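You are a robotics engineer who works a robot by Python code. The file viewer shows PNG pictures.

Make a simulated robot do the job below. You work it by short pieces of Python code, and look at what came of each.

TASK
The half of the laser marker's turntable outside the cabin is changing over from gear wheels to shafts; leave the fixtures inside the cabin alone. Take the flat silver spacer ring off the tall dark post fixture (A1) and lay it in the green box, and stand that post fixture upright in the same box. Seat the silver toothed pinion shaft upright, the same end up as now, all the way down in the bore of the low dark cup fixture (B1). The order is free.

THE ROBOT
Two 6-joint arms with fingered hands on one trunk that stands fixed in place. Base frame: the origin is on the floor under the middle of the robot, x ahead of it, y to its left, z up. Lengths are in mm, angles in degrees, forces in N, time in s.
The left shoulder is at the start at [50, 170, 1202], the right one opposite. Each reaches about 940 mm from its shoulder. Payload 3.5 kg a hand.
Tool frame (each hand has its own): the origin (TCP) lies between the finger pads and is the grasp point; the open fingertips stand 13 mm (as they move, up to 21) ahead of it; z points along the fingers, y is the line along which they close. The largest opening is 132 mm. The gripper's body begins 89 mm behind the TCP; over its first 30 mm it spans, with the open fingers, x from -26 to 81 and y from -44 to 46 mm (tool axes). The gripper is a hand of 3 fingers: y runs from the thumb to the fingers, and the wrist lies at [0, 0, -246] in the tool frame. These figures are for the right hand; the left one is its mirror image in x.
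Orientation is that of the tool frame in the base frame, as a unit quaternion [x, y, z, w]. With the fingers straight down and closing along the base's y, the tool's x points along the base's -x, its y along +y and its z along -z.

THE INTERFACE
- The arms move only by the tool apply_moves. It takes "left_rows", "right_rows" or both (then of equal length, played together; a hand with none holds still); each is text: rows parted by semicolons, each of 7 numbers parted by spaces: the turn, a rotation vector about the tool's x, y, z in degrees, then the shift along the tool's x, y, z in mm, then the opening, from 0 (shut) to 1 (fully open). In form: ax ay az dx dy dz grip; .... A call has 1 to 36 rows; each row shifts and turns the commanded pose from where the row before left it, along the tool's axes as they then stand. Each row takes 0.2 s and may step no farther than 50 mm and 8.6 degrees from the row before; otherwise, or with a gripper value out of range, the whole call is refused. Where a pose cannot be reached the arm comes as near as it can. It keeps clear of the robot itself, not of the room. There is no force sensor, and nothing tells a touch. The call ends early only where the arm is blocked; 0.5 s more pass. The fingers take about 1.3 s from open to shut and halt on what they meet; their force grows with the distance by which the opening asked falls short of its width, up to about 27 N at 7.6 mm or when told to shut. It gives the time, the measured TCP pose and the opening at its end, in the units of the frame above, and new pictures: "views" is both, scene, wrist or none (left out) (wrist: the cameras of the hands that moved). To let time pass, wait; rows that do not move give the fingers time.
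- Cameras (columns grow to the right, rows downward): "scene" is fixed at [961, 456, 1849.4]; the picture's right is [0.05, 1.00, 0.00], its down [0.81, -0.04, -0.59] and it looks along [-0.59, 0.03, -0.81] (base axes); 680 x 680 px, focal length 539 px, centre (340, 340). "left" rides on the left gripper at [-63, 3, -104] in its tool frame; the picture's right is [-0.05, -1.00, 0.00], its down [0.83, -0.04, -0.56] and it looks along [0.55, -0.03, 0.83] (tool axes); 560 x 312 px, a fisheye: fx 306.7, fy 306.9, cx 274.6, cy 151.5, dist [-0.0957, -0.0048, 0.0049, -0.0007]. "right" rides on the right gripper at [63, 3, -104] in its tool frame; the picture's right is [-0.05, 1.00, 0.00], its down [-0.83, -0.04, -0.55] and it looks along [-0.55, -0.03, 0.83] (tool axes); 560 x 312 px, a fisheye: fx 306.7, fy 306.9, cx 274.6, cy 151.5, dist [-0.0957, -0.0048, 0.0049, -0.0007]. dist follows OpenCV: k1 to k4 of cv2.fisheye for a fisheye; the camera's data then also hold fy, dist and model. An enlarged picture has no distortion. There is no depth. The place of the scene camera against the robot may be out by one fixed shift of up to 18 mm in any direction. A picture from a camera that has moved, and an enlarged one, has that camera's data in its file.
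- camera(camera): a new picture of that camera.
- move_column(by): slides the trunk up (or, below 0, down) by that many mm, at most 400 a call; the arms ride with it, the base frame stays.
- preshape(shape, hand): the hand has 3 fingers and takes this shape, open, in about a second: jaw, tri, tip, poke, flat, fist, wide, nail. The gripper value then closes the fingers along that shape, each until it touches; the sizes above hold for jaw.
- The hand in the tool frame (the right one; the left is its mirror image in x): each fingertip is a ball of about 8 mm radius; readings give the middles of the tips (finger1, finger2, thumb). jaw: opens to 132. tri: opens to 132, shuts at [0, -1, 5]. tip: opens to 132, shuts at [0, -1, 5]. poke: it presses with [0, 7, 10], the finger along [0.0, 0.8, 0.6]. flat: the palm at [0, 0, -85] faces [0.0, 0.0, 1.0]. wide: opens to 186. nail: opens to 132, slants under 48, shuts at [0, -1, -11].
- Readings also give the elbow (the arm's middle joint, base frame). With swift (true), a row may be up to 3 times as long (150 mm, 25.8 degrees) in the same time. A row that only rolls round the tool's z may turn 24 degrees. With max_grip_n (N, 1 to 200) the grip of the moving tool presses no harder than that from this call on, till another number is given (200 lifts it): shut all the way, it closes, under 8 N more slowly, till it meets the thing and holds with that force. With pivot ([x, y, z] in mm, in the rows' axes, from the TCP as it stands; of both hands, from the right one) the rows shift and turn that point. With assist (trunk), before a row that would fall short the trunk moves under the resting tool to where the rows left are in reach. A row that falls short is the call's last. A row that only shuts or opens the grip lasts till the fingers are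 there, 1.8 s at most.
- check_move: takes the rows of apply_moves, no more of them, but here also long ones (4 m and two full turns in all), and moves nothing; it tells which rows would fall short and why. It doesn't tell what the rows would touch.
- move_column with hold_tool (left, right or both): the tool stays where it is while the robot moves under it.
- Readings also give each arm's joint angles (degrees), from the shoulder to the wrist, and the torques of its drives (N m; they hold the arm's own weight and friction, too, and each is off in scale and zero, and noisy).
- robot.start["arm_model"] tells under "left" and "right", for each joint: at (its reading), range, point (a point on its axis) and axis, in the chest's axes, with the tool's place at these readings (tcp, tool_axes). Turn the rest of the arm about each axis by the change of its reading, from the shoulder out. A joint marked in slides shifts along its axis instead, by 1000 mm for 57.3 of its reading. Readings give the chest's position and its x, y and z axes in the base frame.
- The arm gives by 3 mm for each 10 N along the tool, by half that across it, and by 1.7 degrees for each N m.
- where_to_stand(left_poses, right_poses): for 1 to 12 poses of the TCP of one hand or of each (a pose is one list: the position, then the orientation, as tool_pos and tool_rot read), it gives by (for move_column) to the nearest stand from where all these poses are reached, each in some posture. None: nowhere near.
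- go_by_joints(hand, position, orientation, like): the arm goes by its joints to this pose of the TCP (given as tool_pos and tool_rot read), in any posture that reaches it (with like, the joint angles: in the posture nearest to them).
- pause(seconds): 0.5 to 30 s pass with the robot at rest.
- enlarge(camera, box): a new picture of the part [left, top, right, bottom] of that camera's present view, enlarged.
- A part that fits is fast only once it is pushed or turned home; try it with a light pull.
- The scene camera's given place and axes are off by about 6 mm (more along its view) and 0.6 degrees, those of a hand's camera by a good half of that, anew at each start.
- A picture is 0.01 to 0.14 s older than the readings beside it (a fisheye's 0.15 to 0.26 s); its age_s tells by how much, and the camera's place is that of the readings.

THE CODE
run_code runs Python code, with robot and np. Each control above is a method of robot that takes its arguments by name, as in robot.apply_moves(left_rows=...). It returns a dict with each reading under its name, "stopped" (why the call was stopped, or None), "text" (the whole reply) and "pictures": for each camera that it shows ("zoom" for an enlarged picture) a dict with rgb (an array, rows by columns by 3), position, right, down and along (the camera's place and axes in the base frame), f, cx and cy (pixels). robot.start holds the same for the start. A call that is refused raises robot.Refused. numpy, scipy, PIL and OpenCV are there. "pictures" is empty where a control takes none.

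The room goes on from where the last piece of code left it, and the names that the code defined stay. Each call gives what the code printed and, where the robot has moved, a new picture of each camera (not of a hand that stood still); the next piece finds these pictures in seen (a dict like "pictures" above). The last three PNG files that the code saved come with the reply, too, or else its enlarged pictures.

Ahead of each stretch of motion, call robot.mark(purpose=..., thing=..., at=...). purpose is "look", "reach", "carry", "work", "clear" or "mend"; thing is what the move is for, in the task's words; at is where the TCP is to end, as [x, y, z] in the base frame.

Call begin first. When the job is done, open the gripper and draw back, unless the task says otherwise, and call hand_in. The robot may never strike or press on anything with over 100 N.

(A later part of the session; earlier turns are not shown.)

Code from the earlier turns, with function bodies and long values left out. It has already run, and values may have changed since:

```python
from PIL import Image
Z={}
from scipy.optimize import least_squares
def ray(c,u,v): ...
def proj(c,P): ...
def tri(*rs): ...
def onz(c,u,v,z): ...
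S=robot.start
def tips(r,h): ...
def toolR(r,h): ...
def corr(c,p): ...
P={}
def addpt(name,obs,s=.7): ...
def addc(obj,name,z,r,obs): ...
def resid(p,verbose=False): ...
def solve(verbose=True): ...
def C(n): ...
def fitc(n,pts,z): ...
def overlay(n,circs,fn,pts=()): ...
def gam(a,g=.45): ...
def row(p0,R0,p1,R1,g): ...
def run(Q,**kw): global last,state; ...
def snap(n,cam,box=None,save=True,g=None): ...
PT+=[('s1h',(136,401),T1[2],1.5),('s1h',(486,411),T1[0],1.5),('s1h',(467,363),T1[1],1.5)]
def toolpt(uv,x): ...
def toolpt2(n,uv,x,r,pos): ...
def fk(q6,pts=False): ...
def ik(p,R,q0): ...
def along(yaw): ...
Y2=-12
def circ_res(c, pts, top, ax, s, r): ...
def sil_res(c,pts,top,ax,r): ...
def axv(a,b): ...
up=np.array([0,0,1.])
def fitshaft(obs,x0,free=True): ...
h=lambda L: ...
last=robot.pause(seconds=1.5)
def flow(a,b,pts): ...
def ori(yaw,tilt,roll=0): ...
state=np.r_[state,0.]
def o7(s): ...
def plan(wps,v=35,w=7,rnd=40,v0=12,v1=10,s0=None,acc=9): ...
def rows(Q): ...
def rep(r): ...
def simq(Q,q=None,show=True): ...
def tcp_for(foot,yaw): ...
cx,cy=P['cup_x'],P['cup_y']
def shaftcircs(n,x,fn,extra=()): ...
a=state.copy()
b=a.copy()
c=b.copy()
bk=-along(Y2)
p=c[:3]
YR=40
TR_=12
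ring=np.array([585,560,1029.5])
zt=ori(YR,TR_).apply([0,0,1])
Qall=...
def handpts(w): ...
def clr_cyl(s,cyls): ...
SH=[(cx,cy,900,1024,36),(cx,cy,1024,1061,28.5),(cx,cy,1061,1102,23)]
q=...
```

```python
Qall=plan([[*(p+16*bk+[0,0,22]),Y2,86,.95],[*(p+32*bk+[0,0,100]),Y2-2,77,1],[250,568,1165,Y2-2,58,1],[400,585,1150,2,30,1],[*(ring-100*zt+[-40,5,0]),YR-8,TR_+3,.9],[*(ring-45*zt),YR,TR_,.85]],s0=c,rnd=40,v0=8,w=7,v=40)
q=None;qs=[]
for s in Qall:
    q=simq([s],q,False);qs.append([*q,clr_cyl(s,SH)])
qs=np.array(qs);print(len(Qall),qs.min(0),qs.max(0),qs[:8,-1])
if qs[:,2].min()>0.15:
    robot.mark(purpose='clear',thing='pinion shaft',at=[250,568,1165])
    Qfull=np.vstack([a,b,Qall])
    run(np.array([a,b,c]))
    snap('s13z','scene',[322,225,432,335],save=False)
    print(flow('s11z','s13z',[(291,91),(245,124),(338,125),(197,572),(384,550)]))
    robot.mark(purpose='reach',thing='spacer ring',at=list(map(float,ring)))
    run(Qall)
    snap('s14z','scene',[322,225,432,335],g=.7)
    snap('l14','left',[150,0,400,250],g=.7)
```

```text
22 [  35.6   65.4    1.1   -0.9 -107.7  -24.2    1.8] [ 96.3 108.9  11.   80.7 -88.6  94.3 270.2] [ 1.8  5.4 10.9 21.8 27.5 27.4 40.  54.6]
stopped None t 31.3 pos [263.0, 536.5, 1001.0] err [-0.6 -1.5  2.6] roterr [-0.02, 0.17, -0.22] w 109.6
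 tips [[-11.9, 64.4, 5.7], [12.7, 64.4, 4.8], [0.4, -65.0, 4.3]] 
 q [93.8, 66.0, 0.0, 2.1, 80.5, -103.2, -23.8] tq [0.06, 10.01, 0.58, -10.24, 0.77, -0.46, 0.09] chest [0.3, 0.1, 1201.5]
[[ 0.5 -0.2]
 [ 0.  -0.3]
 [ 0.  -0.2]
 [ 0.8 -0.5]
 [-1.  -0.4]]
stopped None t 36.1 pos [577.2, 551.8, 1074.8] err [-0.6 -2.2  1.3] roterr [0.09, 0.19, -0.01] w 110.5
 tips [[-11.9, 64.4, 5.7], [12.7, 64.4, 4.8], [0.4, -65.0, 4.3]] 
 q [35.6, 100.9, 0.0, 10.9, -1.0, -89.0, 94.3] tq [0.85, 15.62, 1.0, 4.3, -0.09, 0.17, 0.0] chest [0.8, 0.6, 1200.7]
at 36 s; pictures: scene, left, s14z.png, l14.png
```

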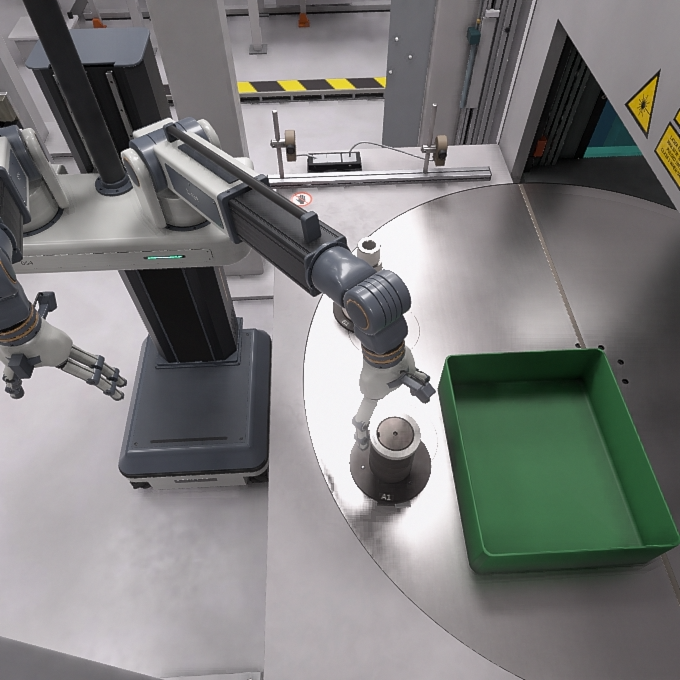

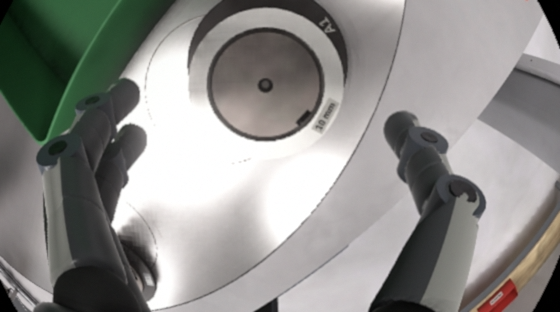

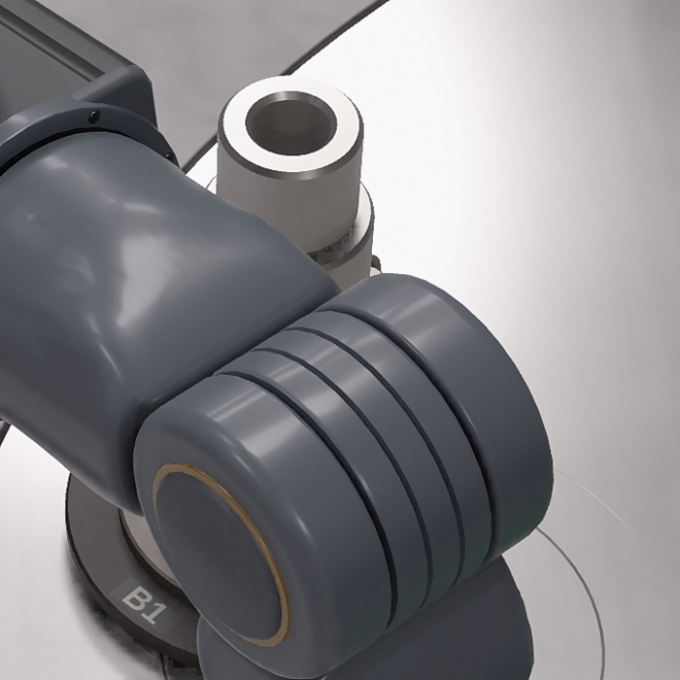

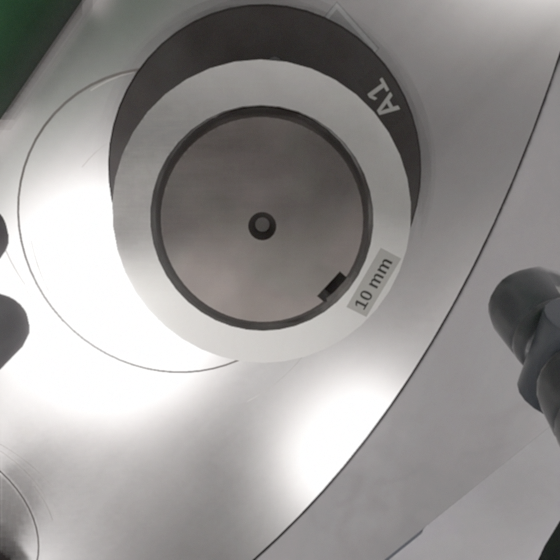

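```python
P.update(post_x=585,post_y=560,ring_x=585,ring_y=560,eng_x=545,eng_y=575)
addc('ring','rout',1032,42,[('post',[(197,220),(487,222),(340,89),(342,354)]),('l14',[(113,213),(411,215),(262,59),(268,363)])])
addc('ring','rin',1032,31.5,[('post',[(234,220),(451,222),(341,121),(342,319)]),('l14',[(151,217),(373,218),(262,105),(262,330)])])
addc('post','ptop',1032,29,[('sp1',[(249,178),(468,178),(355,80),(357,276)]),('l14',[(161,219),(364,219),(262,117),(262,321)])])
addc('post','pbase',914,75,[('post',[(81,380),(547,400),(315,608),(197,196),(487,253)]),('l14',[(109,165),(265,5),(421,165),(150,58),(380,58)])])
addc('eng','eng',900,77,[('post',[(115,245),(335,41),(581,262),(200,81),(480,88)]),('l14',[(18,215),(135,70),(180,372),(60,108),(70,330)])])
PT+=[('l14',(383,96),'A1',1),('l14',(374,284),'mm',1.5)]
solve(False)
Image.fromarray(gam(Z['s13z']['rgb'],.6)).save('a.png')
snap('l14b','left',[0,0,170,170],g=.6)
snap('l14c','left',[90,205,190,305],g=.6)
```

```text
scene_tx=11.58±2.0; scene_ty=-3.99±2.3; scene_tz=-10.66±2.4; scene_rx=-0.37±0.1; scene_ry=-0.17±0.2; scene_rz=-0.28±0.1; left_tx=2.65±0.8; left_ty=-4.76±0.7; left_tz=-3.23±0.9; left_rx=0.41±0.1; left_ry=-0.03±0.1; left_rz=0.22±0.1; right_tx=1.18±1.0; right_ty=-0.77±0.9; right_tz=1.00±1.0; right_rx=0.14±0.2; right_ry=-0.03±0.2; right_rz=0.05±0.2; h1_x=254.71±1.3; h1_y=515.19±0.8; h1_z=923.20±1.6; h2_x=248.39±1.2; h2_y=581.26±0.8; h2_z=923.76±1.6; B1_x=262.08±1.5; B1_y=496.41±1.0; B1_z=915.82±2.1; A1_x=649.30±1.0; A1_y=544.74±1.1; A1_z=916.67±2.5; s1_x=591.30±1.2; s1_y=508.01±1.1; s1_z=915.80±2.4; mm_x=593.80±1.2; mm_y=523.03±1.2; mm_z=1032.43±2.1; cup_x=218.06±1.1; cup_y=545.18±0.6; sh_x=236.18±0.8; sh_y=828.47±0.6; post_x=584.96±0.7; post_y=558.36±0.5; bore_z=964.63±1.2; bore_r=26.47±0.2; cbase_z=915.97±1.4;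 cbase_r=74.28±0.2; cfl_z=921.85±1.4; cfl_r=55.11±0.3; shin_z=1075.15±1.1; shin_r=14.47±0.2; shtop_z=1075.08±1.1; shtop_r=21.07±0.2; ring_x=584.83±0.7; ring_y=558.45±0.5; eng_x=531.81±1.4; eng_y=576.52±0.7; rout_z=1032.87±1.6; rout_r=41.99±0.3; rin_z=1032.72±1.6; rin_r=31.36±0.2; ptop_z=1032.83±1.6; ptop_r=28.61±0.2; pbase_z=916.06±1.8; pbase_r=74.10±0.3; eng_z=901.58±3.3; eng_r=77.77±0.6
at 36 s; pictures: a.png, l14b.png, l14c.png
```

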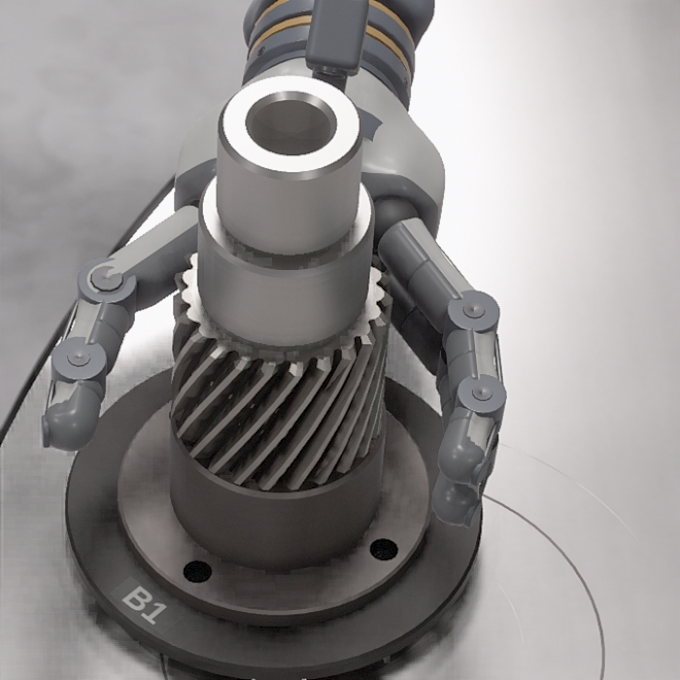

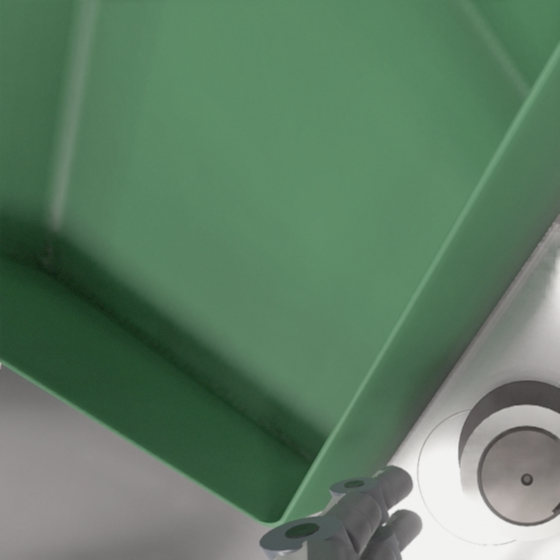

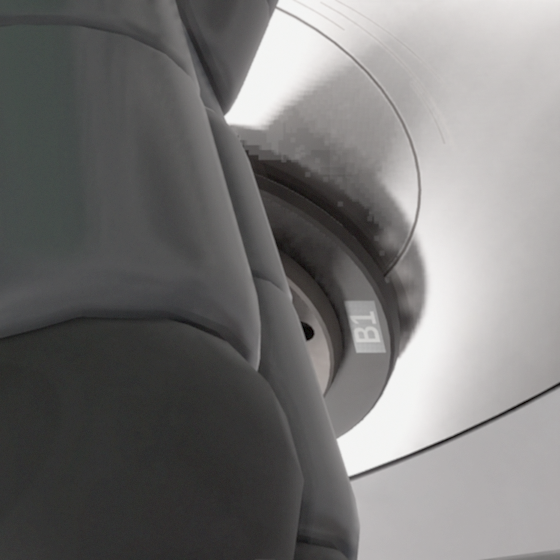

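```python
def fitbox():
    L=[('box',[(70,105),(100,265),(135,440),(160,565)],'y0'),('box',[(100,79),(250,73),(440,63)],'x0'),('box',[(495,105),(560,268),(660,510)],'y1'),('box',[(220,602),(400,592),(640,579)],'x1'),
       ('l14b',[(300,493),(400,318),(500,146),(550,62)],'y0'),('l14b',[(20,373),(120,434),(240,508)],'x0')]
    def f(x):
        x0,x1,y0,y1,z,th=x;D=dict(x0=x0,x1=x1,y0=y0,y1=y1);o=[]
        for n,pts,k in L:
            for uv in pts:
                X=onz(C(n),*uv,z)[:2]-[600,820];c_,s_=np.cos(np.radians(th)),np.sin(np.radians(th));Y=np.array([c_*X[0]+s_*X[1],-s_*X[0]+c_*X[1]])+[600,820]
                o.append(Y[0 if k[0]=='x' else 1]-D[k])
        return o
    s=least_squares(f,[422,780,673,970,1010,0]);print(s.x,s.fun);return s.x
BX=fitbox()
def tcpcam(n):return Z[n]['position']-Z[n]['Rt']@np.array([-63,3.2,-104])
off=.5*(tcpcam('l14')+np.array(last['left_tool_pos']))-state[:3];print(tcpcam('l14'),off)
ringc=np.array([P['ring_x'],P['ring_y'],P['rout_z']-3.6])
tg=ringc-4.5*zt-off;print(tg)
Q=plan([[*tg,YR,TR_,.76]],v=14,v0=8,v1=6,acc=6)
run(Q)
snap('l15','left',[130,0,420,290],g=.7,save=False)
snap('s15','scene',[345,380,445,480],save=False)
print(tcpcam('l15'))
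cr=[(P['ring_x'],P['ring_y'],P['rout_z'],P['rout_r']),(P['ring_x'],P['ring_y'],P['rout_z'],P['rin_r'])]
overlay('l15',cr,'a.png',tips(last,'left'));overlay('s15',cr,'b.png',tips(last,'left'));print(tips(last,'left'))
```

```text
[ 425.8  779.3  669.4  963.8 1013.9   -0.1] [ 0.3 -1.  -0.9 -0.9 -0.9 -0.1 -1.   0.7 -0.6 -0.2 -0.1 -0.1  0.2 -0.1
  0.9  1.   0.7 -0.1  0.7  1.3]
[ 576.2  552.5 1074.4] [-1.1 -1.8  1.1]
[ 585.2  559.7 1032.6]
stopped None t 37.6 pos [584.5, 556.6, 1033.7] err [-0.7 -3.1  1.1] roterr [-0.06, 0.25, -0.02] w 99.9
 tips [[-12.2, 57.4, 4.8], [11.9, 58.4, 6.5], [0.6, -57.6, 5.5]] 
 q [35.5, 97.0, 0.0, 11.1, -1.0, -85.1, 94.3] tq [0.48, 15.42, 0.26, 2.41, -0.18, 0.14, 0.1] chest [0.8, 0.6, 1200.7]
[ 583.9  557.1 1032.1]
[[ 557.5  608.9 1031.6]
 [ 539.1  594.7 1025. ]
 [ 621.9  512.8 1028.1]]
at 38 s; pictures: scene, left, a.png, b.png
```

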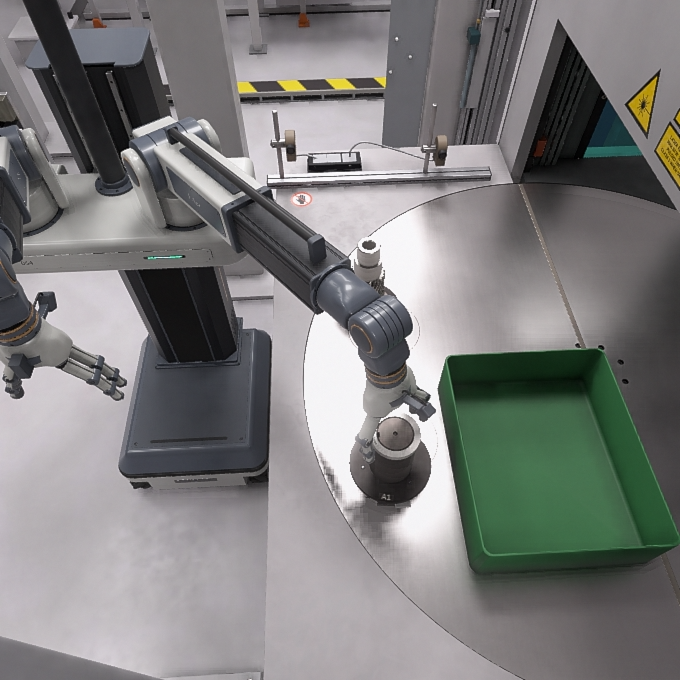

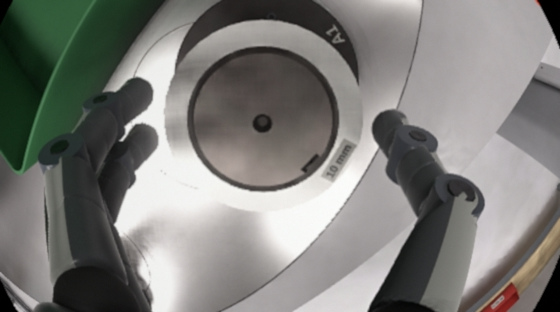

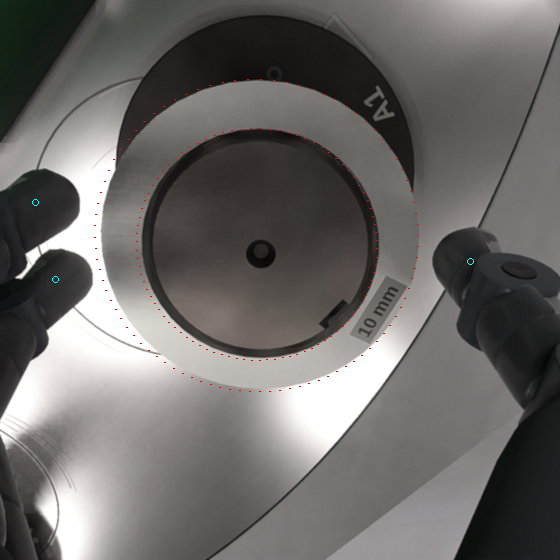

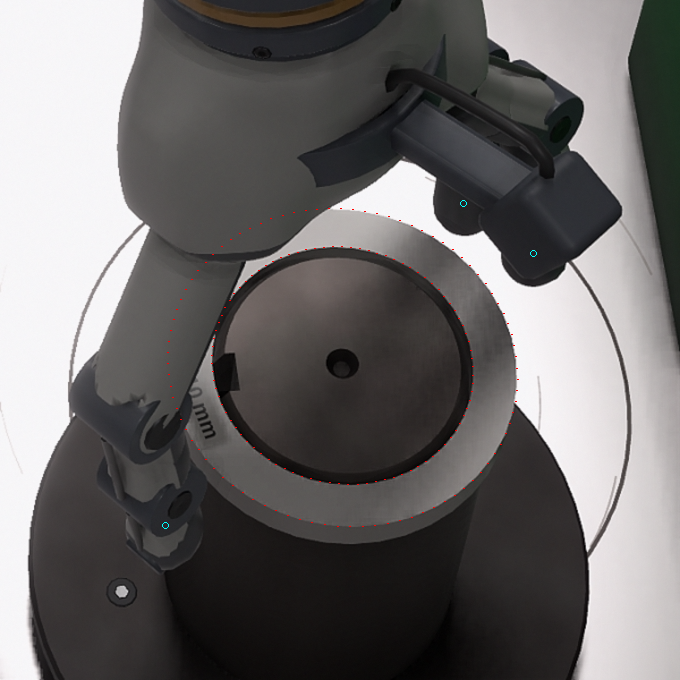

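```python
a=state.copy();b=a.copy();b[5]=0
run(np.array([a,b]),max_grip_n=14)
snap('l16','left',[130,0,420,290],g=.7,save=False)
robot.mark(purpose='carry',thing='spacer ring',at=[515,742,916])
a=state.copy();a[2]+=30
run(plan([a],v=10,v0=5,v1=10,acc=5))
snap('l17','left',[130,0,420,290],g=.7)
snap('s17','scene',[345,370,455,480],g=.7)
print(flow('l16','l17',[(378,310),(392,288),(365,330)]))
```

```text
stopped None t 39.5 pos [584.2, 557.1, 1033.9] err [-1.  -2.6  1.3] roterr [0.09, 0.19, -0.01] w 75.8
 tips [[-12.3, 45.0, 6.0], [11.1, 44.5, 4.8], [-0.3, -47.6, 4.3]] 
 q [35.6, 97.0, 0.0, 11.1, -1.0, -85.1, 94.3] tq [-0.38, 14.72, 0.58, 2.14, 0.23, 0.04, 0.11] chest [0.7, 0.8, 1200.7]
stopped None t 40.7 pos [584.8, 558.4, 1063.9] err [-0.4 -1.3  1.3] roterr [-0.06, 0.25, -0.02] w 75.6
 tips [[-12.3, 45.0, 6.0], [11.1, 44.5, 4.8], [-0.3, -47.6, 4.3]] 
 q [35.6, 99.8, 0.0, 11.3, -1.0, -87.9, 94.2] tq [0.54, 16.55, 0.72, 3.84, -0.14, 0.13, 0.0] chest [0.9, 0.7, 1200.7]
[[ 0.1  0.2]
 [ 0.   0.3]
 [ 0.2 -0.2]]
at 41 s; pictures: scene, left, l17.png, s17.png
```

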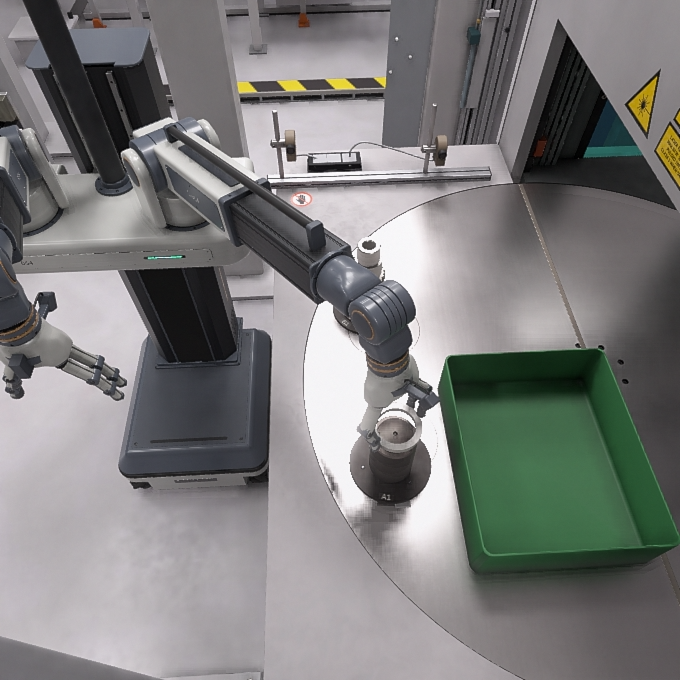

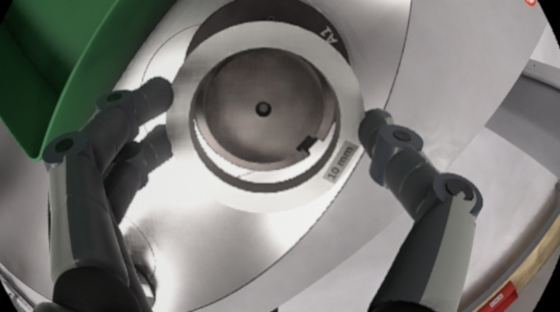

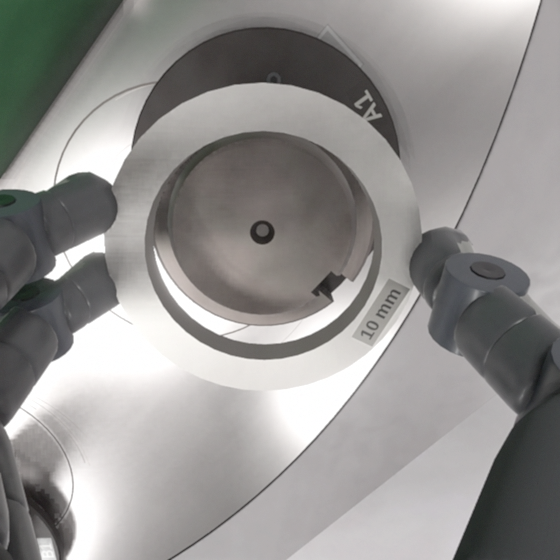

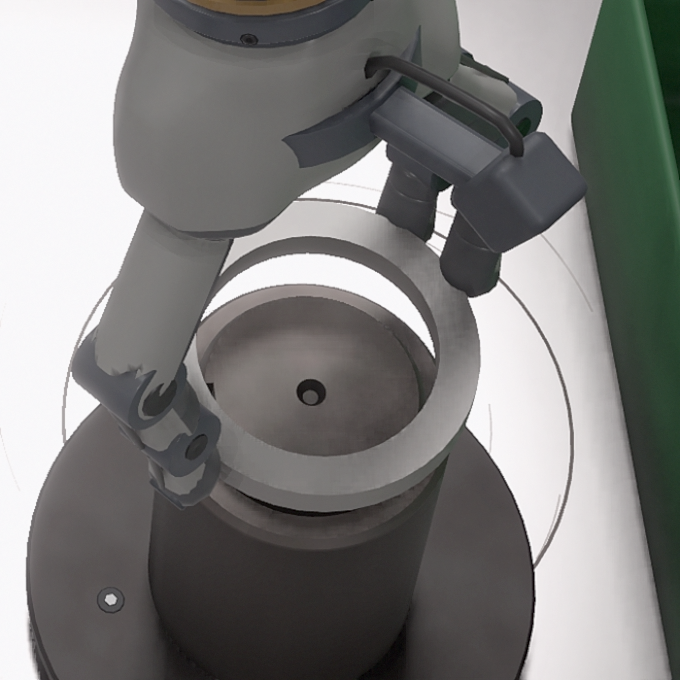

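```python
def clr_box(s,extra=None):
    H=handpts(max(s[5]*132,80));X=s[:3]+o7(s).apply(H[:,:3]);r=H[:,3]
    if extra is not None: X=np.vstack([X,extra]);r=np.r_[r,np.zeros(len(extra))]
    x0,x1,y0,y1,zr=BX[:5];m=1e9
    for lo,hi in [([x0-3,y0-3,900],[x0+3,y1+3,zr]),([x1-3,y0-3,900],[x1+3,y1+3,zr]),([x0-3,y0-3,900],[x1+3,y0+3,zr]),([x0-3,y1-3,900],[x1+3,y1+3,zr])]:
        d=np.linalg.norm(np.maximum(0,np.maximum(np.array(lo)-X,X-np.array(hi))),axis=1)-r;m=min(m,d.min())
    return round(m,1)
for yaw,x,y in [(75,517,742),(80,517,740),(85,517,737),(90,517,735),(80,519,741)]:
    s=np.array([x,y,919,yaw,12,.72,0]);print(yaw,x,y,clr_box(s),simq([s],None,False))
YP=82;RP=np.array([518.5,741])
Q=plan([[RP[0]+3,RP[1]-6,1060,YP,12,0],[*RP,1000,YP,12,0],[*RP,940,YP,12,0]],v=32,w=7,rnd=45,v0=10,v1=8)
q=None;t=np.linspace(0,2*np.pi,24);qs=[]
for s in Q:
    q=simq([s],q,False);cl=clr_box(s,s[:3]+np.stack([42*np.cos(t),42*np.sin(t),-11+0*t],1));qs.append([*q,cl]);print(s,q,cl)
```

```text
75 517 742 11.7 [ 48.9  86.5  15.7  -5.4 -75.8 116.9]
80 517 740 11.9 [ 48.5  86.5  15.7  -6.4 -76.3 122.5]
85 517 737 12.5 [ 48.   86.5  15.7  -7.4 -77.  128. ]
90 517 735 13.7 [ 47.7  86.5  15.8  -8.2 -77.7 133.5]
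80 519 741 13.9 [ 48.4  86.5  15.8  -6.4 -76.3 122.5]
[ 585.2  559.7 1062.6   40.    12.     0.     0. ] [ 35.6  99.4  11.4  -0.9 -87.5  94.3] 68.7
[ 581.8  569.1 1062.4   42.3   12.     0.     0. ] [ 36.4  99.3  11.6  -1.2 -87.4  95.9] 61.9
[ 575.5  586.3 1062.2   46.4   12.     0.     0. ] [ 37.6  99.2  11.9  -1.8 -87.4  98.7] 50.9
[ 566.5  611.2 1061.8   52.4   12.     0.     0. ] [ 39.5  99.   12.5  -2.6 -87.4 102.7] 39.3
[ 556.2  639.6 1061.4   59.1   12.     0.     0. ] [ 41.5  98.8  13.1  -3.6 -87.4 107.5] 33.2
[ 545.9  667.9 1061.    65.9   12.     0.     0. ] [ 43.4  98.6  13.9  -4.5 -87.6 112.3] 31.6
[ 535.6  696.3 1060.5   72.7   12.     0.     0. ] [ 45.3  98.4  14.8  -5.5 -87.8 117.1] 34.6
[ 525.3  724.2 1053.5   79.2   12.     0.     0. ] [ 47.2  97.6  15.6  -6.3 -87.5 121.8] 30.2
[ 519.9  738.2 1027.9   82.    12.     0.     0. ] [ 48.1  95.4  15.9  -6.7 -85.5 123.8] 24.1
[ 518.9  740.2 1000.2   82.    12.     0.     0. ] [ 48.3  93.2  15.8  -6.7 -83.2 123.9] 21.9
[518.5 740.9 977.6  82.   12.    0.    0. ] [ 48.4  91.3  15.8  -6.7 -81.4 124.1] 17.9
[518.5 741.  960.   82.   12.    0.    0. ] [ 48.4  89.8  15.8  -6.7 -79.9 124.3] 16.2
[518.5 741.  947.4  82.   12.    0.    0. ] [ 48.4  88.8  15.8  -6.7 -78.9 124.4] 16.2
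[518.5 741.  940.   82.   12.    0.    0. ] [ 48.4  88.2  15.8  -6.7 -78.3 124.5] 16.2
at 41 s; pictures: none, as the robot has not moved
```

```python
RP=np.array([518,740.5])
Q=plan([[RP[0]+3,RP[1]-9,1060,YP,12,0],[*RP,990,YP,12,0],[*RP,935,YP,12,0]],v=32,w=7,rnd=45,v0=10,v1=8)
run(Q)
snap('s18','scene',[425,335,545,455],g=.6)
snap('l18','left',[130,0,420,290],g=.7)
print(flow('l16','l18',[(378,310),(392,288),(365,330)]))
```

```text
stopped None t 44.3 pos [516.9, 739.1, 935.9] err [-1.1 -1.4  0.9] roterr [0.05, 0.03, -0.07] w 75.5
 tips [[-12.3, 45.0, 6.0], [11.1, 44.5, 4.8], [-0.3, -47.6, 4.3]] 
 q [48.3, 88.1, 0.0, 15.6, -6.8, -78.1, 124.4] tq [0.38, 18.75, 0.47, -0.98, -0.31, 0.11, 0.11] chest [0.8, 1.0, 1200.7]
[[-221.   334.6]
 [-115.5  315. ]
 [-297.2  326.7]]
at 44 s; pictures: scene, left, s18.png, l18.png
```

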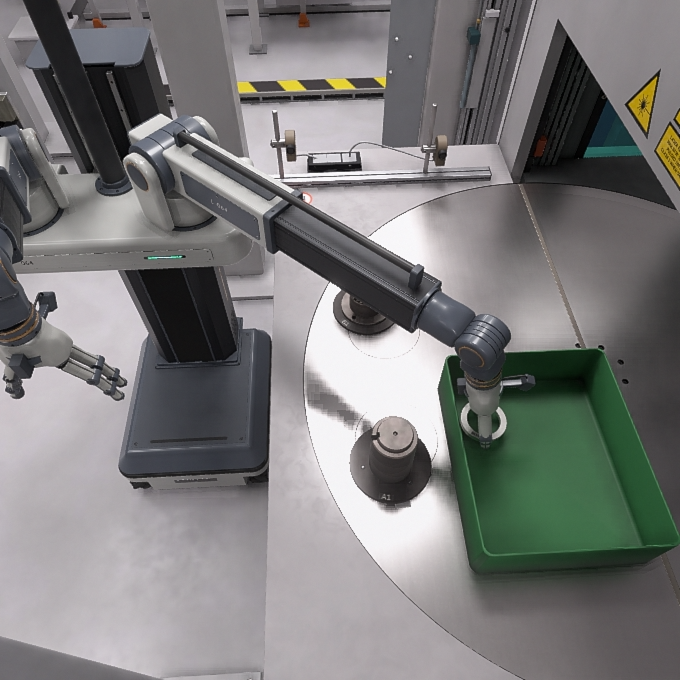

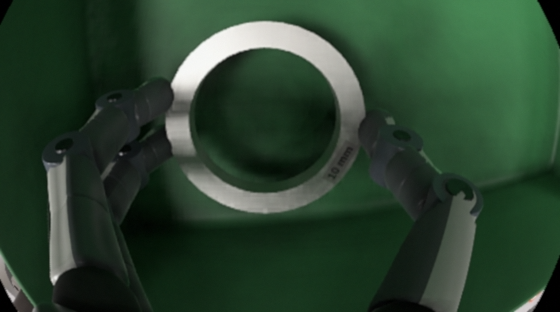

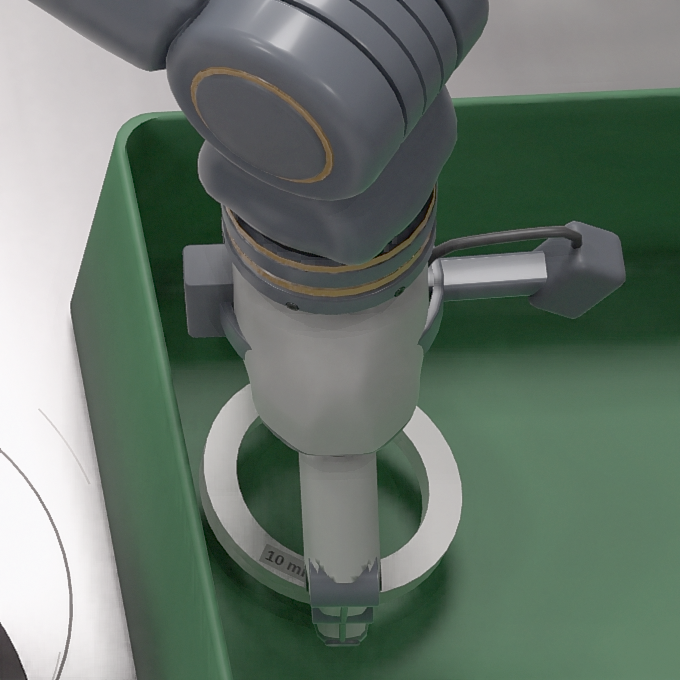

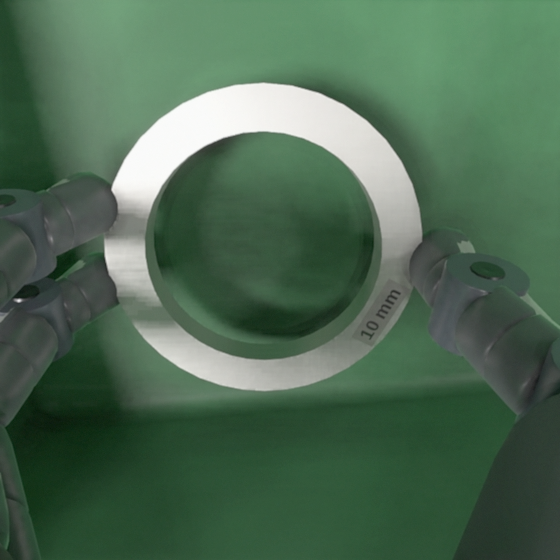

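```python
Rr=toolR(S,'right');pr=np.array(S['right_tool_pos'])
def inplane(n,uv,R,p,ax,val):
    o,d=ray(C(n),*uv);o=R.T@(o-p);d=R.T@d;return o+d*(val-o[ax])/d[ax]
for yv in (7,8,9):print([inplane('rh',uv,Rr,pr,1,yv) for uv in [(120,268),(98,322),(155,393),(172,338)]],[inplane('rh',uv,Rr,pr,1,-yv) for uv in [(63,268),(42,325),(100,393)]])
Rl=toolR(last,'left');pl=np.array(last['left_tool_pos'])
print([inplane('s18',uv,Rl,pl,1,yv) for uv,yv in [((185,246),8),((184,280),-8),((189,338),-8),((222,338),-8)]])
for uv in [(189,338)]:
    X=inplane('s18',uv,Rl,pl,1,-8);print(pl+Rl@X)
# floor/wall junction from the hand camera
for z in (902,905,908):print(z,[onz(C('l18'),*uv,z) for uv in [(200,407),(300,398),(400,390)]])
```

```text
[array([ -26.8,    7. , -131.2]), array([ -43.6,    7. , -132.2]), array([ -45. ,    7. , -101.8]), array([ -28.7,    7. , -102.3])] [array([ -26.2,   -7. , -131.5]), array([ -43.1,   -7. , -131.5]), array([ -44.2,   -7. , -101.7])]
[array([ -27.8,    8. , -132.7]), array([ -44.6,    8. , -133.7]), array([ -46. ,    8. , -103.3]), array([ -29.7,    8. , -103.8])] [array([ -25.1,   -8. , -130.1]), array([ -42.2,   -8. , -130.1]), array([ -43.2,   -8. , -100.2])]
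[array([ -28.9,    9. , -134.1]), array([ -45.6,    9. , -135.2]), array([ -47. ,    9. , -104.8]), array([ -30.8,    9. , -105.4])] [array([ -24.1,   -9. , -128.7]), array([ -41.2,   -9. , -128.7]), array([-42.2,  -9. , -98.8])]
[array([  41.5,    8. , -131. ]), array([  42.1,   -8. , -137.8]), array([  42.1,   -8. , -103.9]), array([  32.3,   -8. , -103.3])]
[ 516.1  675.7 1028.8]
902 [array([485.7, 671.3, 902. ]), array([524.7, 671.4, 902. ]), array([563.3, 670.9, 902. ])]
905 [array([486.5, 673.4, 905. ]), array([524.7, 673.4, 905. ]), array([562.6, 673. , 905. ])]
908 [array([487.3, 675.4, 908. ]), array([524.7, 675.4, 908. ]), array([561.8, 675. , 908. ])]
at 44 s; pictures: none, as the robot has not moved
```

```python
Q=plan([[517.5,745.5,928,YP,12,0],[517.5,745.5,918,YP,12,0]],v=6,v0=5,v1=3,acc=4,rnd=4)
run(Q)
snap('s19','scene',[425,335,545,455],g=.6)
snap('l19','left',[130,0,420,290],g=.7)
print(flow('l18','l19',[(378,310),(392,288),(365,330)]))
```

```text
stopped None t 45.3 pos [515.5, 744.7, 921.2] err [-2.  -0.8  3.2] roterr [-0.03, 0.12, -0.06] w 75.5
 tips [[-12.3, 45.0, 6.0], [11.1, 44.5, 4.8], [-0.3, -47.6, 4.3]] 
 q [48.7, 86.9, 0.0, 15.8, -6.8, -76.8, 124.2] tq [0.38, 15.35, 0.5, -1.75, -0.16, 0.19, 0.13] chest [0.8, 0.9, 1200.7]
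[[ 0.1  0. ]
 [-0.2 -0.1]
 [-0.   0. ]]
at 45 s; pictures: scene, left, s19.png, l19.png
```

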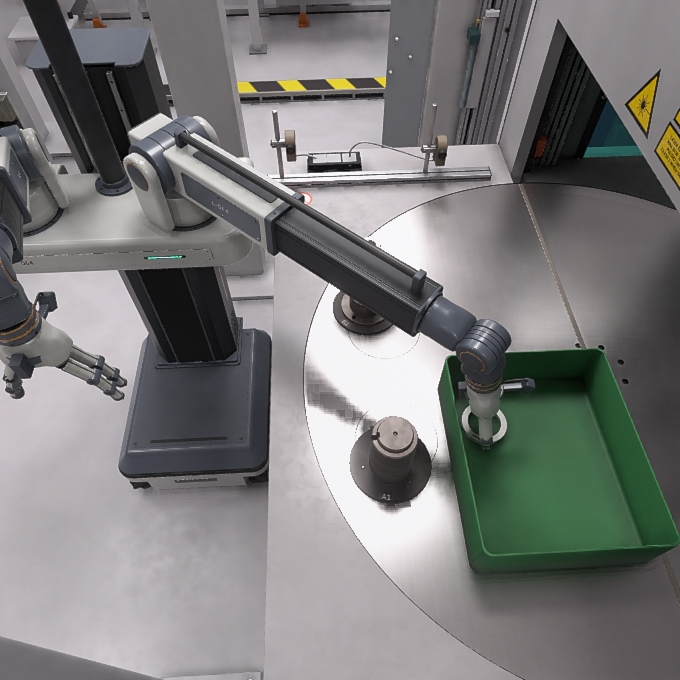

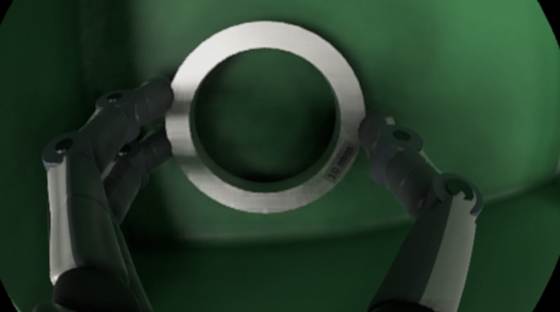

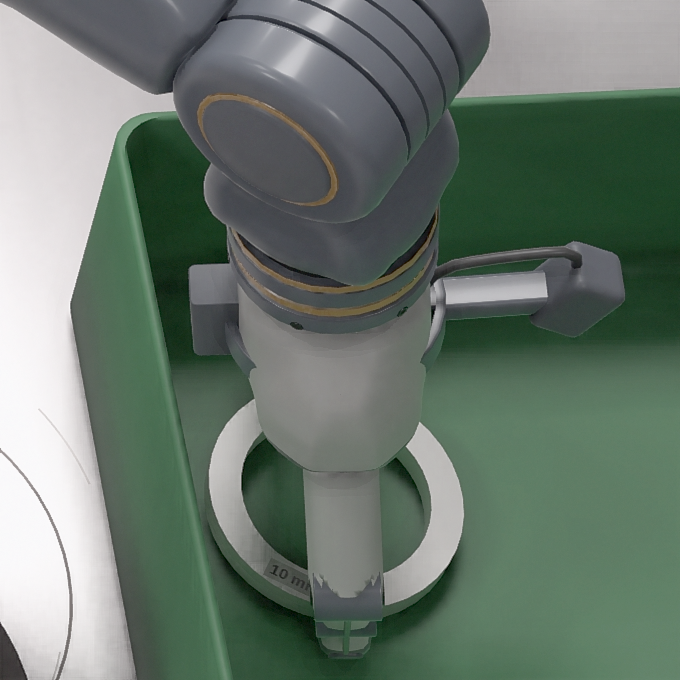

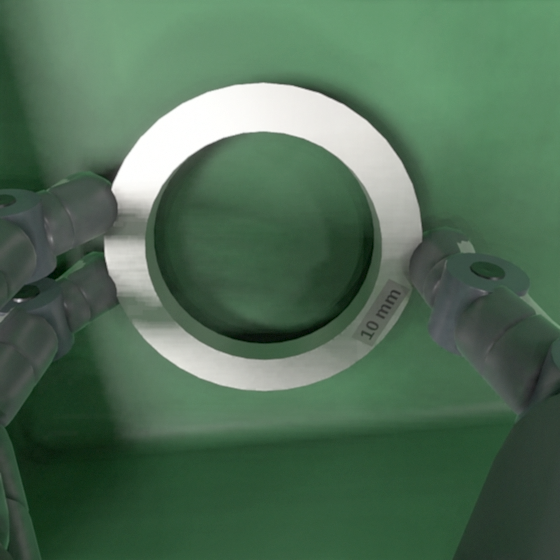

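```python
snap('s19p','scene',[340,400,450,510],save=False)
px,py=P['post_x'],P['post_y']
Z['s19p']['rgb']=gam(Z['s19p']['rgb'],.6)
overlay('s19p',[(px,py,1032.8,28.6),(px,py,1022.8,37),(px,py,1020.5,39),(px,py,916,39),(px,py,916,74.1)],'a.png')
print(np.round(sil_res(C('sp1'),[(199,285),(195,350),(476,295),(464,360)],np.array([px,py,1000]),up,0),1))
_hp=handpts
def handpts(w):
    return np.vstack([_hp(w),[[40,y,z,5] for y in (-4,4) for z in (-106,-117,-128)]])
YA=38;TP=65;YB=47
def tcp_post(xy,z,yaw):  # fingertip line 3 mm past the axis
    return np.array([*xy,z])+3*along(yaw)-4.8*ori(yaw,TP).apply([0,0,1])
GP=tcp_post([px,py],992,YA);print(GP)
a=state.copy();a[2]+=1.5;a[5]=.72
Qr=plan([[517.5,746,985,YP,12,.72],[522,735,1075,YP-4,15,.8],[px+8,py+35,1095,YA+8,45,1],[GP[0]+4,GP[1]+3,1045,YA,60,1]],s0=a,v=36,w=7,rnd=35,v0=8)
PC=[(px,py,900,916,75),(px,py,916,1023,39),(px,py,1023,1033,31)]
q=None
for s in Qr:
    q=simq([s],q,False);print(s,q,clr_box(s),clr_cyl(s,PC))
PB=np.array([635,822])
Qp=plan([[*GP,YA,TP,1],[*(GP+[0,0,135]),YA,TP,.6],[*tcp_post(PB,1127,YB),YB,TP,.6],[*tcp_post(PB,997,YB),YB,TP,.6]],s0=Qr[-1],rnd=25)
for s in Qp:
    q=simq([s],q,False);print(s,q,clr_box(s),clr_cyl(s,PC))
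```

```text
[39.  38.4 37.6 38.9]
[583.9 557.5 994. ]
[517.5 745.5 919.5  82.   12.    0.7   0. ] [ 48.7  86.5  16.   -6.7 -76.6 124.3] 7.0 91.0
[517.5 745.6 928.6  82.   12.    0.7   0. ] [ 48.7  87.3  16.   -6.7 -77.3 124.2] 10.7 93.3
[517.5 745.7 946.   82.   12.    0.7   0. ] [ 48.7  88.7  16.   -6.7 -78.8 124.1] 12.6 99.4
[517.7 745.5 971.9  81.9  12.1   0.7   0. ] [ 48.6  90.8  15.9  -6.7 -80.8 123.7] 12.5 106.3
[ 518.6  743.3 1005.2   81.    12.7    0.7    0. ] [ 48.4  93.5  15.8  -6.9 -82.9 122.9] 14.4 118.2
[ 520.2  739.3 1039.7   79.6   13.8    0.8    0. ] [ 48.   96.3  15.6  -7.2 -84.6 121.5] 28.1 119.5
[ 525.9  727.4 1070.9   76.4   16.6    0.8    0. ] [ 46.7  98.8  14.8  -8.1 -84.4 119.4] 51.7 116.0
[ 536.6  705.9 1079.1   71.4   21.2    0.8    0. ] [ 44.5  99.4  13.3  -9.5 -80.5 116.9] 53.9 95.7
[ 547.5  684.  1082.2   66.5   25.8    0.9    0. ] [ 42.3  99.3  11.7 -10.6 -75.8 114.6] 55.7 76.6
[ 558.5  662.2 1085.3   61.6   30.4    0.9    0. ] [ 40.3  99.1  10.2 -11.2 -70.9 112.2] 54.4 61.1
[ 569.4  640.4 1088.4   56.6   35.     0.9    0. ] [ 38.5  98.8   8.7 -11.3 -65.6 109.8] 55.0 52.4
[ 580.3  618.6 1091.4   51.7   39.7    1.     0. ] [ 36.8  98.2   7.3 -10.9 -60.  107.1] 58.1 51.8
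[ 588.8  598.9 1090.5   47.2   44.4    1.     0. ] [ 35.5  97.    5.9 -10.1 -53.7 104.4] 59.7 52.9
[ 591.2  585.1 1081.3   44.    48.9    1.     0. ] [ 35.   94.6   4.6  -9.4 -46.5 102.4] 54.7 47.8
[ 590.3  575.9 1068.4   41.7   53.     1.     0. ] [ 34.8  91.7   3.5  -8.7 -39.3 101. ] 47.7 40.2
[ 589.2  568.9 1057.7   40.    56.2    1.     0. ] [ 34.8  89.    2.7  -7.9 -33.3  99.5] 44.2 34.9
[ 588.4  563.8 1049.9   38.8   58.5    1.     0. ] [ 34.9  87.    2.2  -6.9 -28.8  98.2] 43.2 29.6
[ 587.9  560.5 1045.    38.    60.     1.     0. ] [ 34.9  85.6   1.9  -6.1 -25.9  97.1] 43.4 25.2
[ 587.9  560.5 1045.    38.    60.     1.     0. ] [ 34.9  85.6   1.9  -6.1 -25.9  97.1] 43.4 25.2
[ 587.   559.8 1033.1   38.    61.2    1.     0. ] [ 34.9  83.5   1.8  -7.1 -22.6  98.1] 41.0 20.7
[ 585.3  558.6 1012.4   38.    63.3    1.     0. ] [ 34.8  79.8   1.7  -9.7 -16.9 100.8] 35.6 18.8
[ 583.9  557.5 1028.7   38.    65.     0.9    0. ] [ 34.8  80.9   1.3 -10.3 -16.3 101.3] 46.8 19.4
[ 583.9  557.5 1063.4   38.    65.     0.8    0. ] [ 34.8  85.4   1.   -8.2 -20.7  99. ] 63.1 25.7
[ 583.9  557.5 1098.2   38.    65.     0.7    0. ] [ 34.8  90.    1.   -6.8 -25.2  97.5] 89.3 48.4
[ 586.4  570.8 1127.2   38.5   65.     0.6    0. ] [ 35.8  93.7   1.6  -5.  -28.9  95.5] 107.6 76.9
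[ 592.9  604.7 1129.    39.6   65.     0.6    0. ] [ 38.1  93.7   3.1  -2.8 -28.8  93.1] 96.7 86.3
[ 599.4  638.9 1129.    40.8   65.     0.6    0. ] [ 40.2  93.5   4.6  -1.  -28.6  91.1] 93.7 92.5
[ 605.9  673.  1129.    41.9   65.     0.6    0. ] [ 42.1  93.3   6.2   0.3 -28.4  89.6] 99.8 102.7
[ 612.4  707.1 1129.    43.1   65.     0.6    0. ] [ 43.8  93.1   7.8   1.4 -28.2  88.5] 104.6 113.3
[ 618.9  741.2 1129.    44.3   65.     0.6    0. ] [ 45.3  93.    9.4   2.1 -28.1  87.7] 110.7 123.9
[ 625.4  775.4 1129.    45.4   65.     0.6    0. ] [ 46.7  92.8  11.    2.5 -27.9  87.3] 120.3 141.1
[ 631.8  809.2 1126.7   46.6   65.     0.6    0. ] [ 48.   92.5  12.7   2.7 -27.6  87. ] 127.0 158.0
[ 634.1  821.  1096.9   47.    65.     0.6    0. ] [ 48.4  89.8  13.3   3.  -24.9  86.7] 106.3 144.5
[ 634.1  821.  1066.7   47.    65.     0.6    0. ] [ 48.4  87.2  13.3   3.3 -22.3  86.3] 80.8 125.7
[ 634.1  821.  1041.8   47.    65.     0.6    0. ] [ 48.4  85.   13.4   3.7 -20.1  86. ] 61.8 112.6
[ 634.1  821.  1022.2   47.    65.     0.6    0. ] [ 48.4  83.3  13.5   4.  -18.4  85.6] 46.5 100.8
[ 634.1  821.  1008.    47.    65.     0.6    0. ] [ 48.4  82.1  13.6   4.3 -17.2  85.3] 36.0 93.0
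[634.1 821.  999.   47.   65.    0.6   0. ] [ 48.4  81.3  13.7   4.5 -16.4  85.1] 29.4 88.6
at 45 s; pictures: a.png
```

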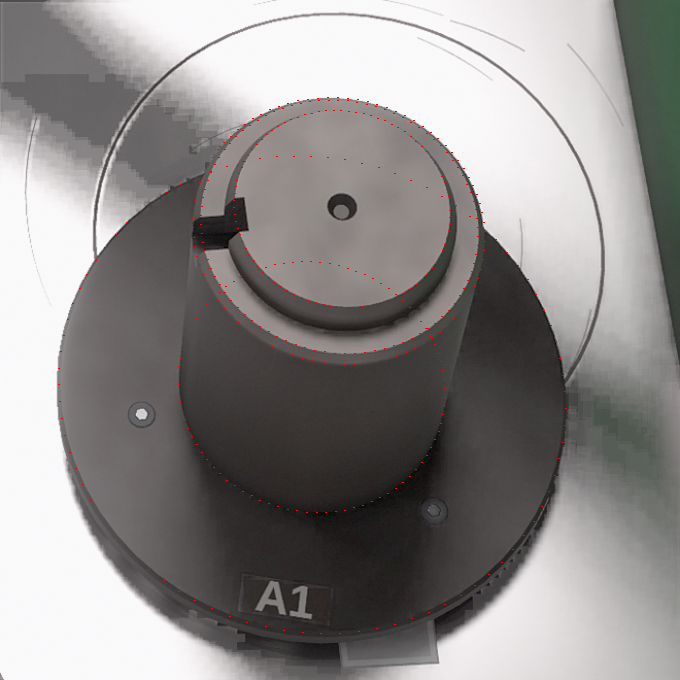

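```python
robot.mark(purpose='clear',thing='spacer ring',at=[522,735,1075])
a0=state.copy();a1=a0.copy();a1[5]=.72
run(np.array([a0,a1]))
snap('l20','left',[130,0,420,290],g=.7)
off=np.array([-1,-1.6,1.1])
GPc=GP-off
Qr=plan([[517.3,744.5,985,YP,12,.72],[522,735,1075,YP-4,15,.8],[px+8,py+35,1090,YA+8,45,1],[GPc[0]+2,GPc[1]+2,1035,YA,61,1],[*GPc,YA,TP,.85]],v=36,w=7,rnd=35,v0=8,v1=7)
print(min(clr_box(s) for s in Qr[2:]),min(clr_cyl(s,PC) for s in Qr),len(Qr))
robot.mark(purpose='reach',thing='post fixture A1',at=list(map(float,GP)))
run(Qr,max_grip_n=200)
snap('s21','scene',[340,380,520,510],g=.7)
snap('l21','left',[120,0,432,312],save=False)
overlay('l21',[(px,py,1032.8,28.6),(px,py,1022.8,37),(px,py,1020.5,39),(px,py,916,74.1)],'a.png',tips(last,'left'));print(tips(last,'left'),tcpcam('l21'))
```

```text
stopped None t 47.0 pos [515.9, 743.4, 920.7] err [-1.6 -2.1  2.7] roterr [-0.03, 0.12, -0.06] w 98.6
 tips [[-12.1, 56.4, 5.7], [12.2, 58.3, 4.9], [1.0, -56.8, 4.3]] 
 q [48.7, 86.8, 0.0, 15.8, -6.8, -76.8, 124.2] tq [0.54, 17.11, 0.8, -1.53, -0.18, 0.09, 0.05] chest [0.7, 0.8, 1200.7]
12.4 16.1 19
stopped stopped in row 18 (left hand): the arm was blocked; the commanded pose is now the measured one t 51.3 pos [588.9, 561.9, 1027.8] err [ 4.   2.8 34.9] roterr [3.67, 3.92, -2.14] w 124.5
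 tips [[-11.6, 69.3, 6.8], [12.0, 70.8, 5.0], [-0.3, -71.7, 4.5]] 
 q [34.7, 81.7, 0.0, 1.6, -11.2, -17.9, 96.4] tq [0.91, 8.26, 0.42, -5.15, 0.32, -0.49, 0.44] chest [0.4, 0.3, 1200.6]
time: 51.3
left_tool_pos: [588.9, 561.9, 1027.8]
left_tool_rot: [-0.237, 0.813, 0.2, 0.492]
left_grip_width: 124.5
left_shape: jaw
left_fingertips: [[-11.6, 69.3, 6.8], [12.0, 70.8, 5.0], [-0.3, -71.7, 4.5]]
left_joint angles: [34.7, 81.7, 0.0, 1.6, -11.2, -17.9, 96.4]
left_joint torques: [0.91, 8.26, 0.42, -5.15, 0.32, -0.49, 0.44]
left_elbow: [332.5, 366.1, 1150.8]
right_tool_pos: [544.2, 66.5, 1152.6]
right_tool_rot: [0.0, 1.0, -0.001, 0.001]
right_grip_width: 131.8
right_shape: jaw
right_fingertips: [[11.7, 73.4, 5.1], [-12.1, 74.6, 5.1], [-0.6, -75.0, 4.2]]
right_joint angles: [-25.6, 109.9, 0.0, 9.3, -0.2, -109.9, -64.4]
right_joint torques: [0.35, 15.66, -0.91, 7.9, -0.05, 0.04, 0.0]
right_elbow: [458.6, 25.7, 1368.6]
left joints allow a turn about the tool's z of: [270.0, -70.0]
trunk travel left (down, up): [-688.0, 22.0]
chest position: [0.4, 0.3, 1200.6]
chest axes: [[1.0, 0.0001, -0.0006], [-0.0001, 1.0, -0.0005], [0.0006, 0.0005, 1.0]]
stopped in row 18 (left hand): the arm was blocked; the commanded pose is now the measured one
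[[ 558.   623.8 1041.6]
 [ 546.3  619.6 1021.4]
 [ 634.   506.6 1019.5]] [ 588.4  561.4 1026.6]
at 51 s; pictures: scene, left, l20.png, s21.png, a.png
```

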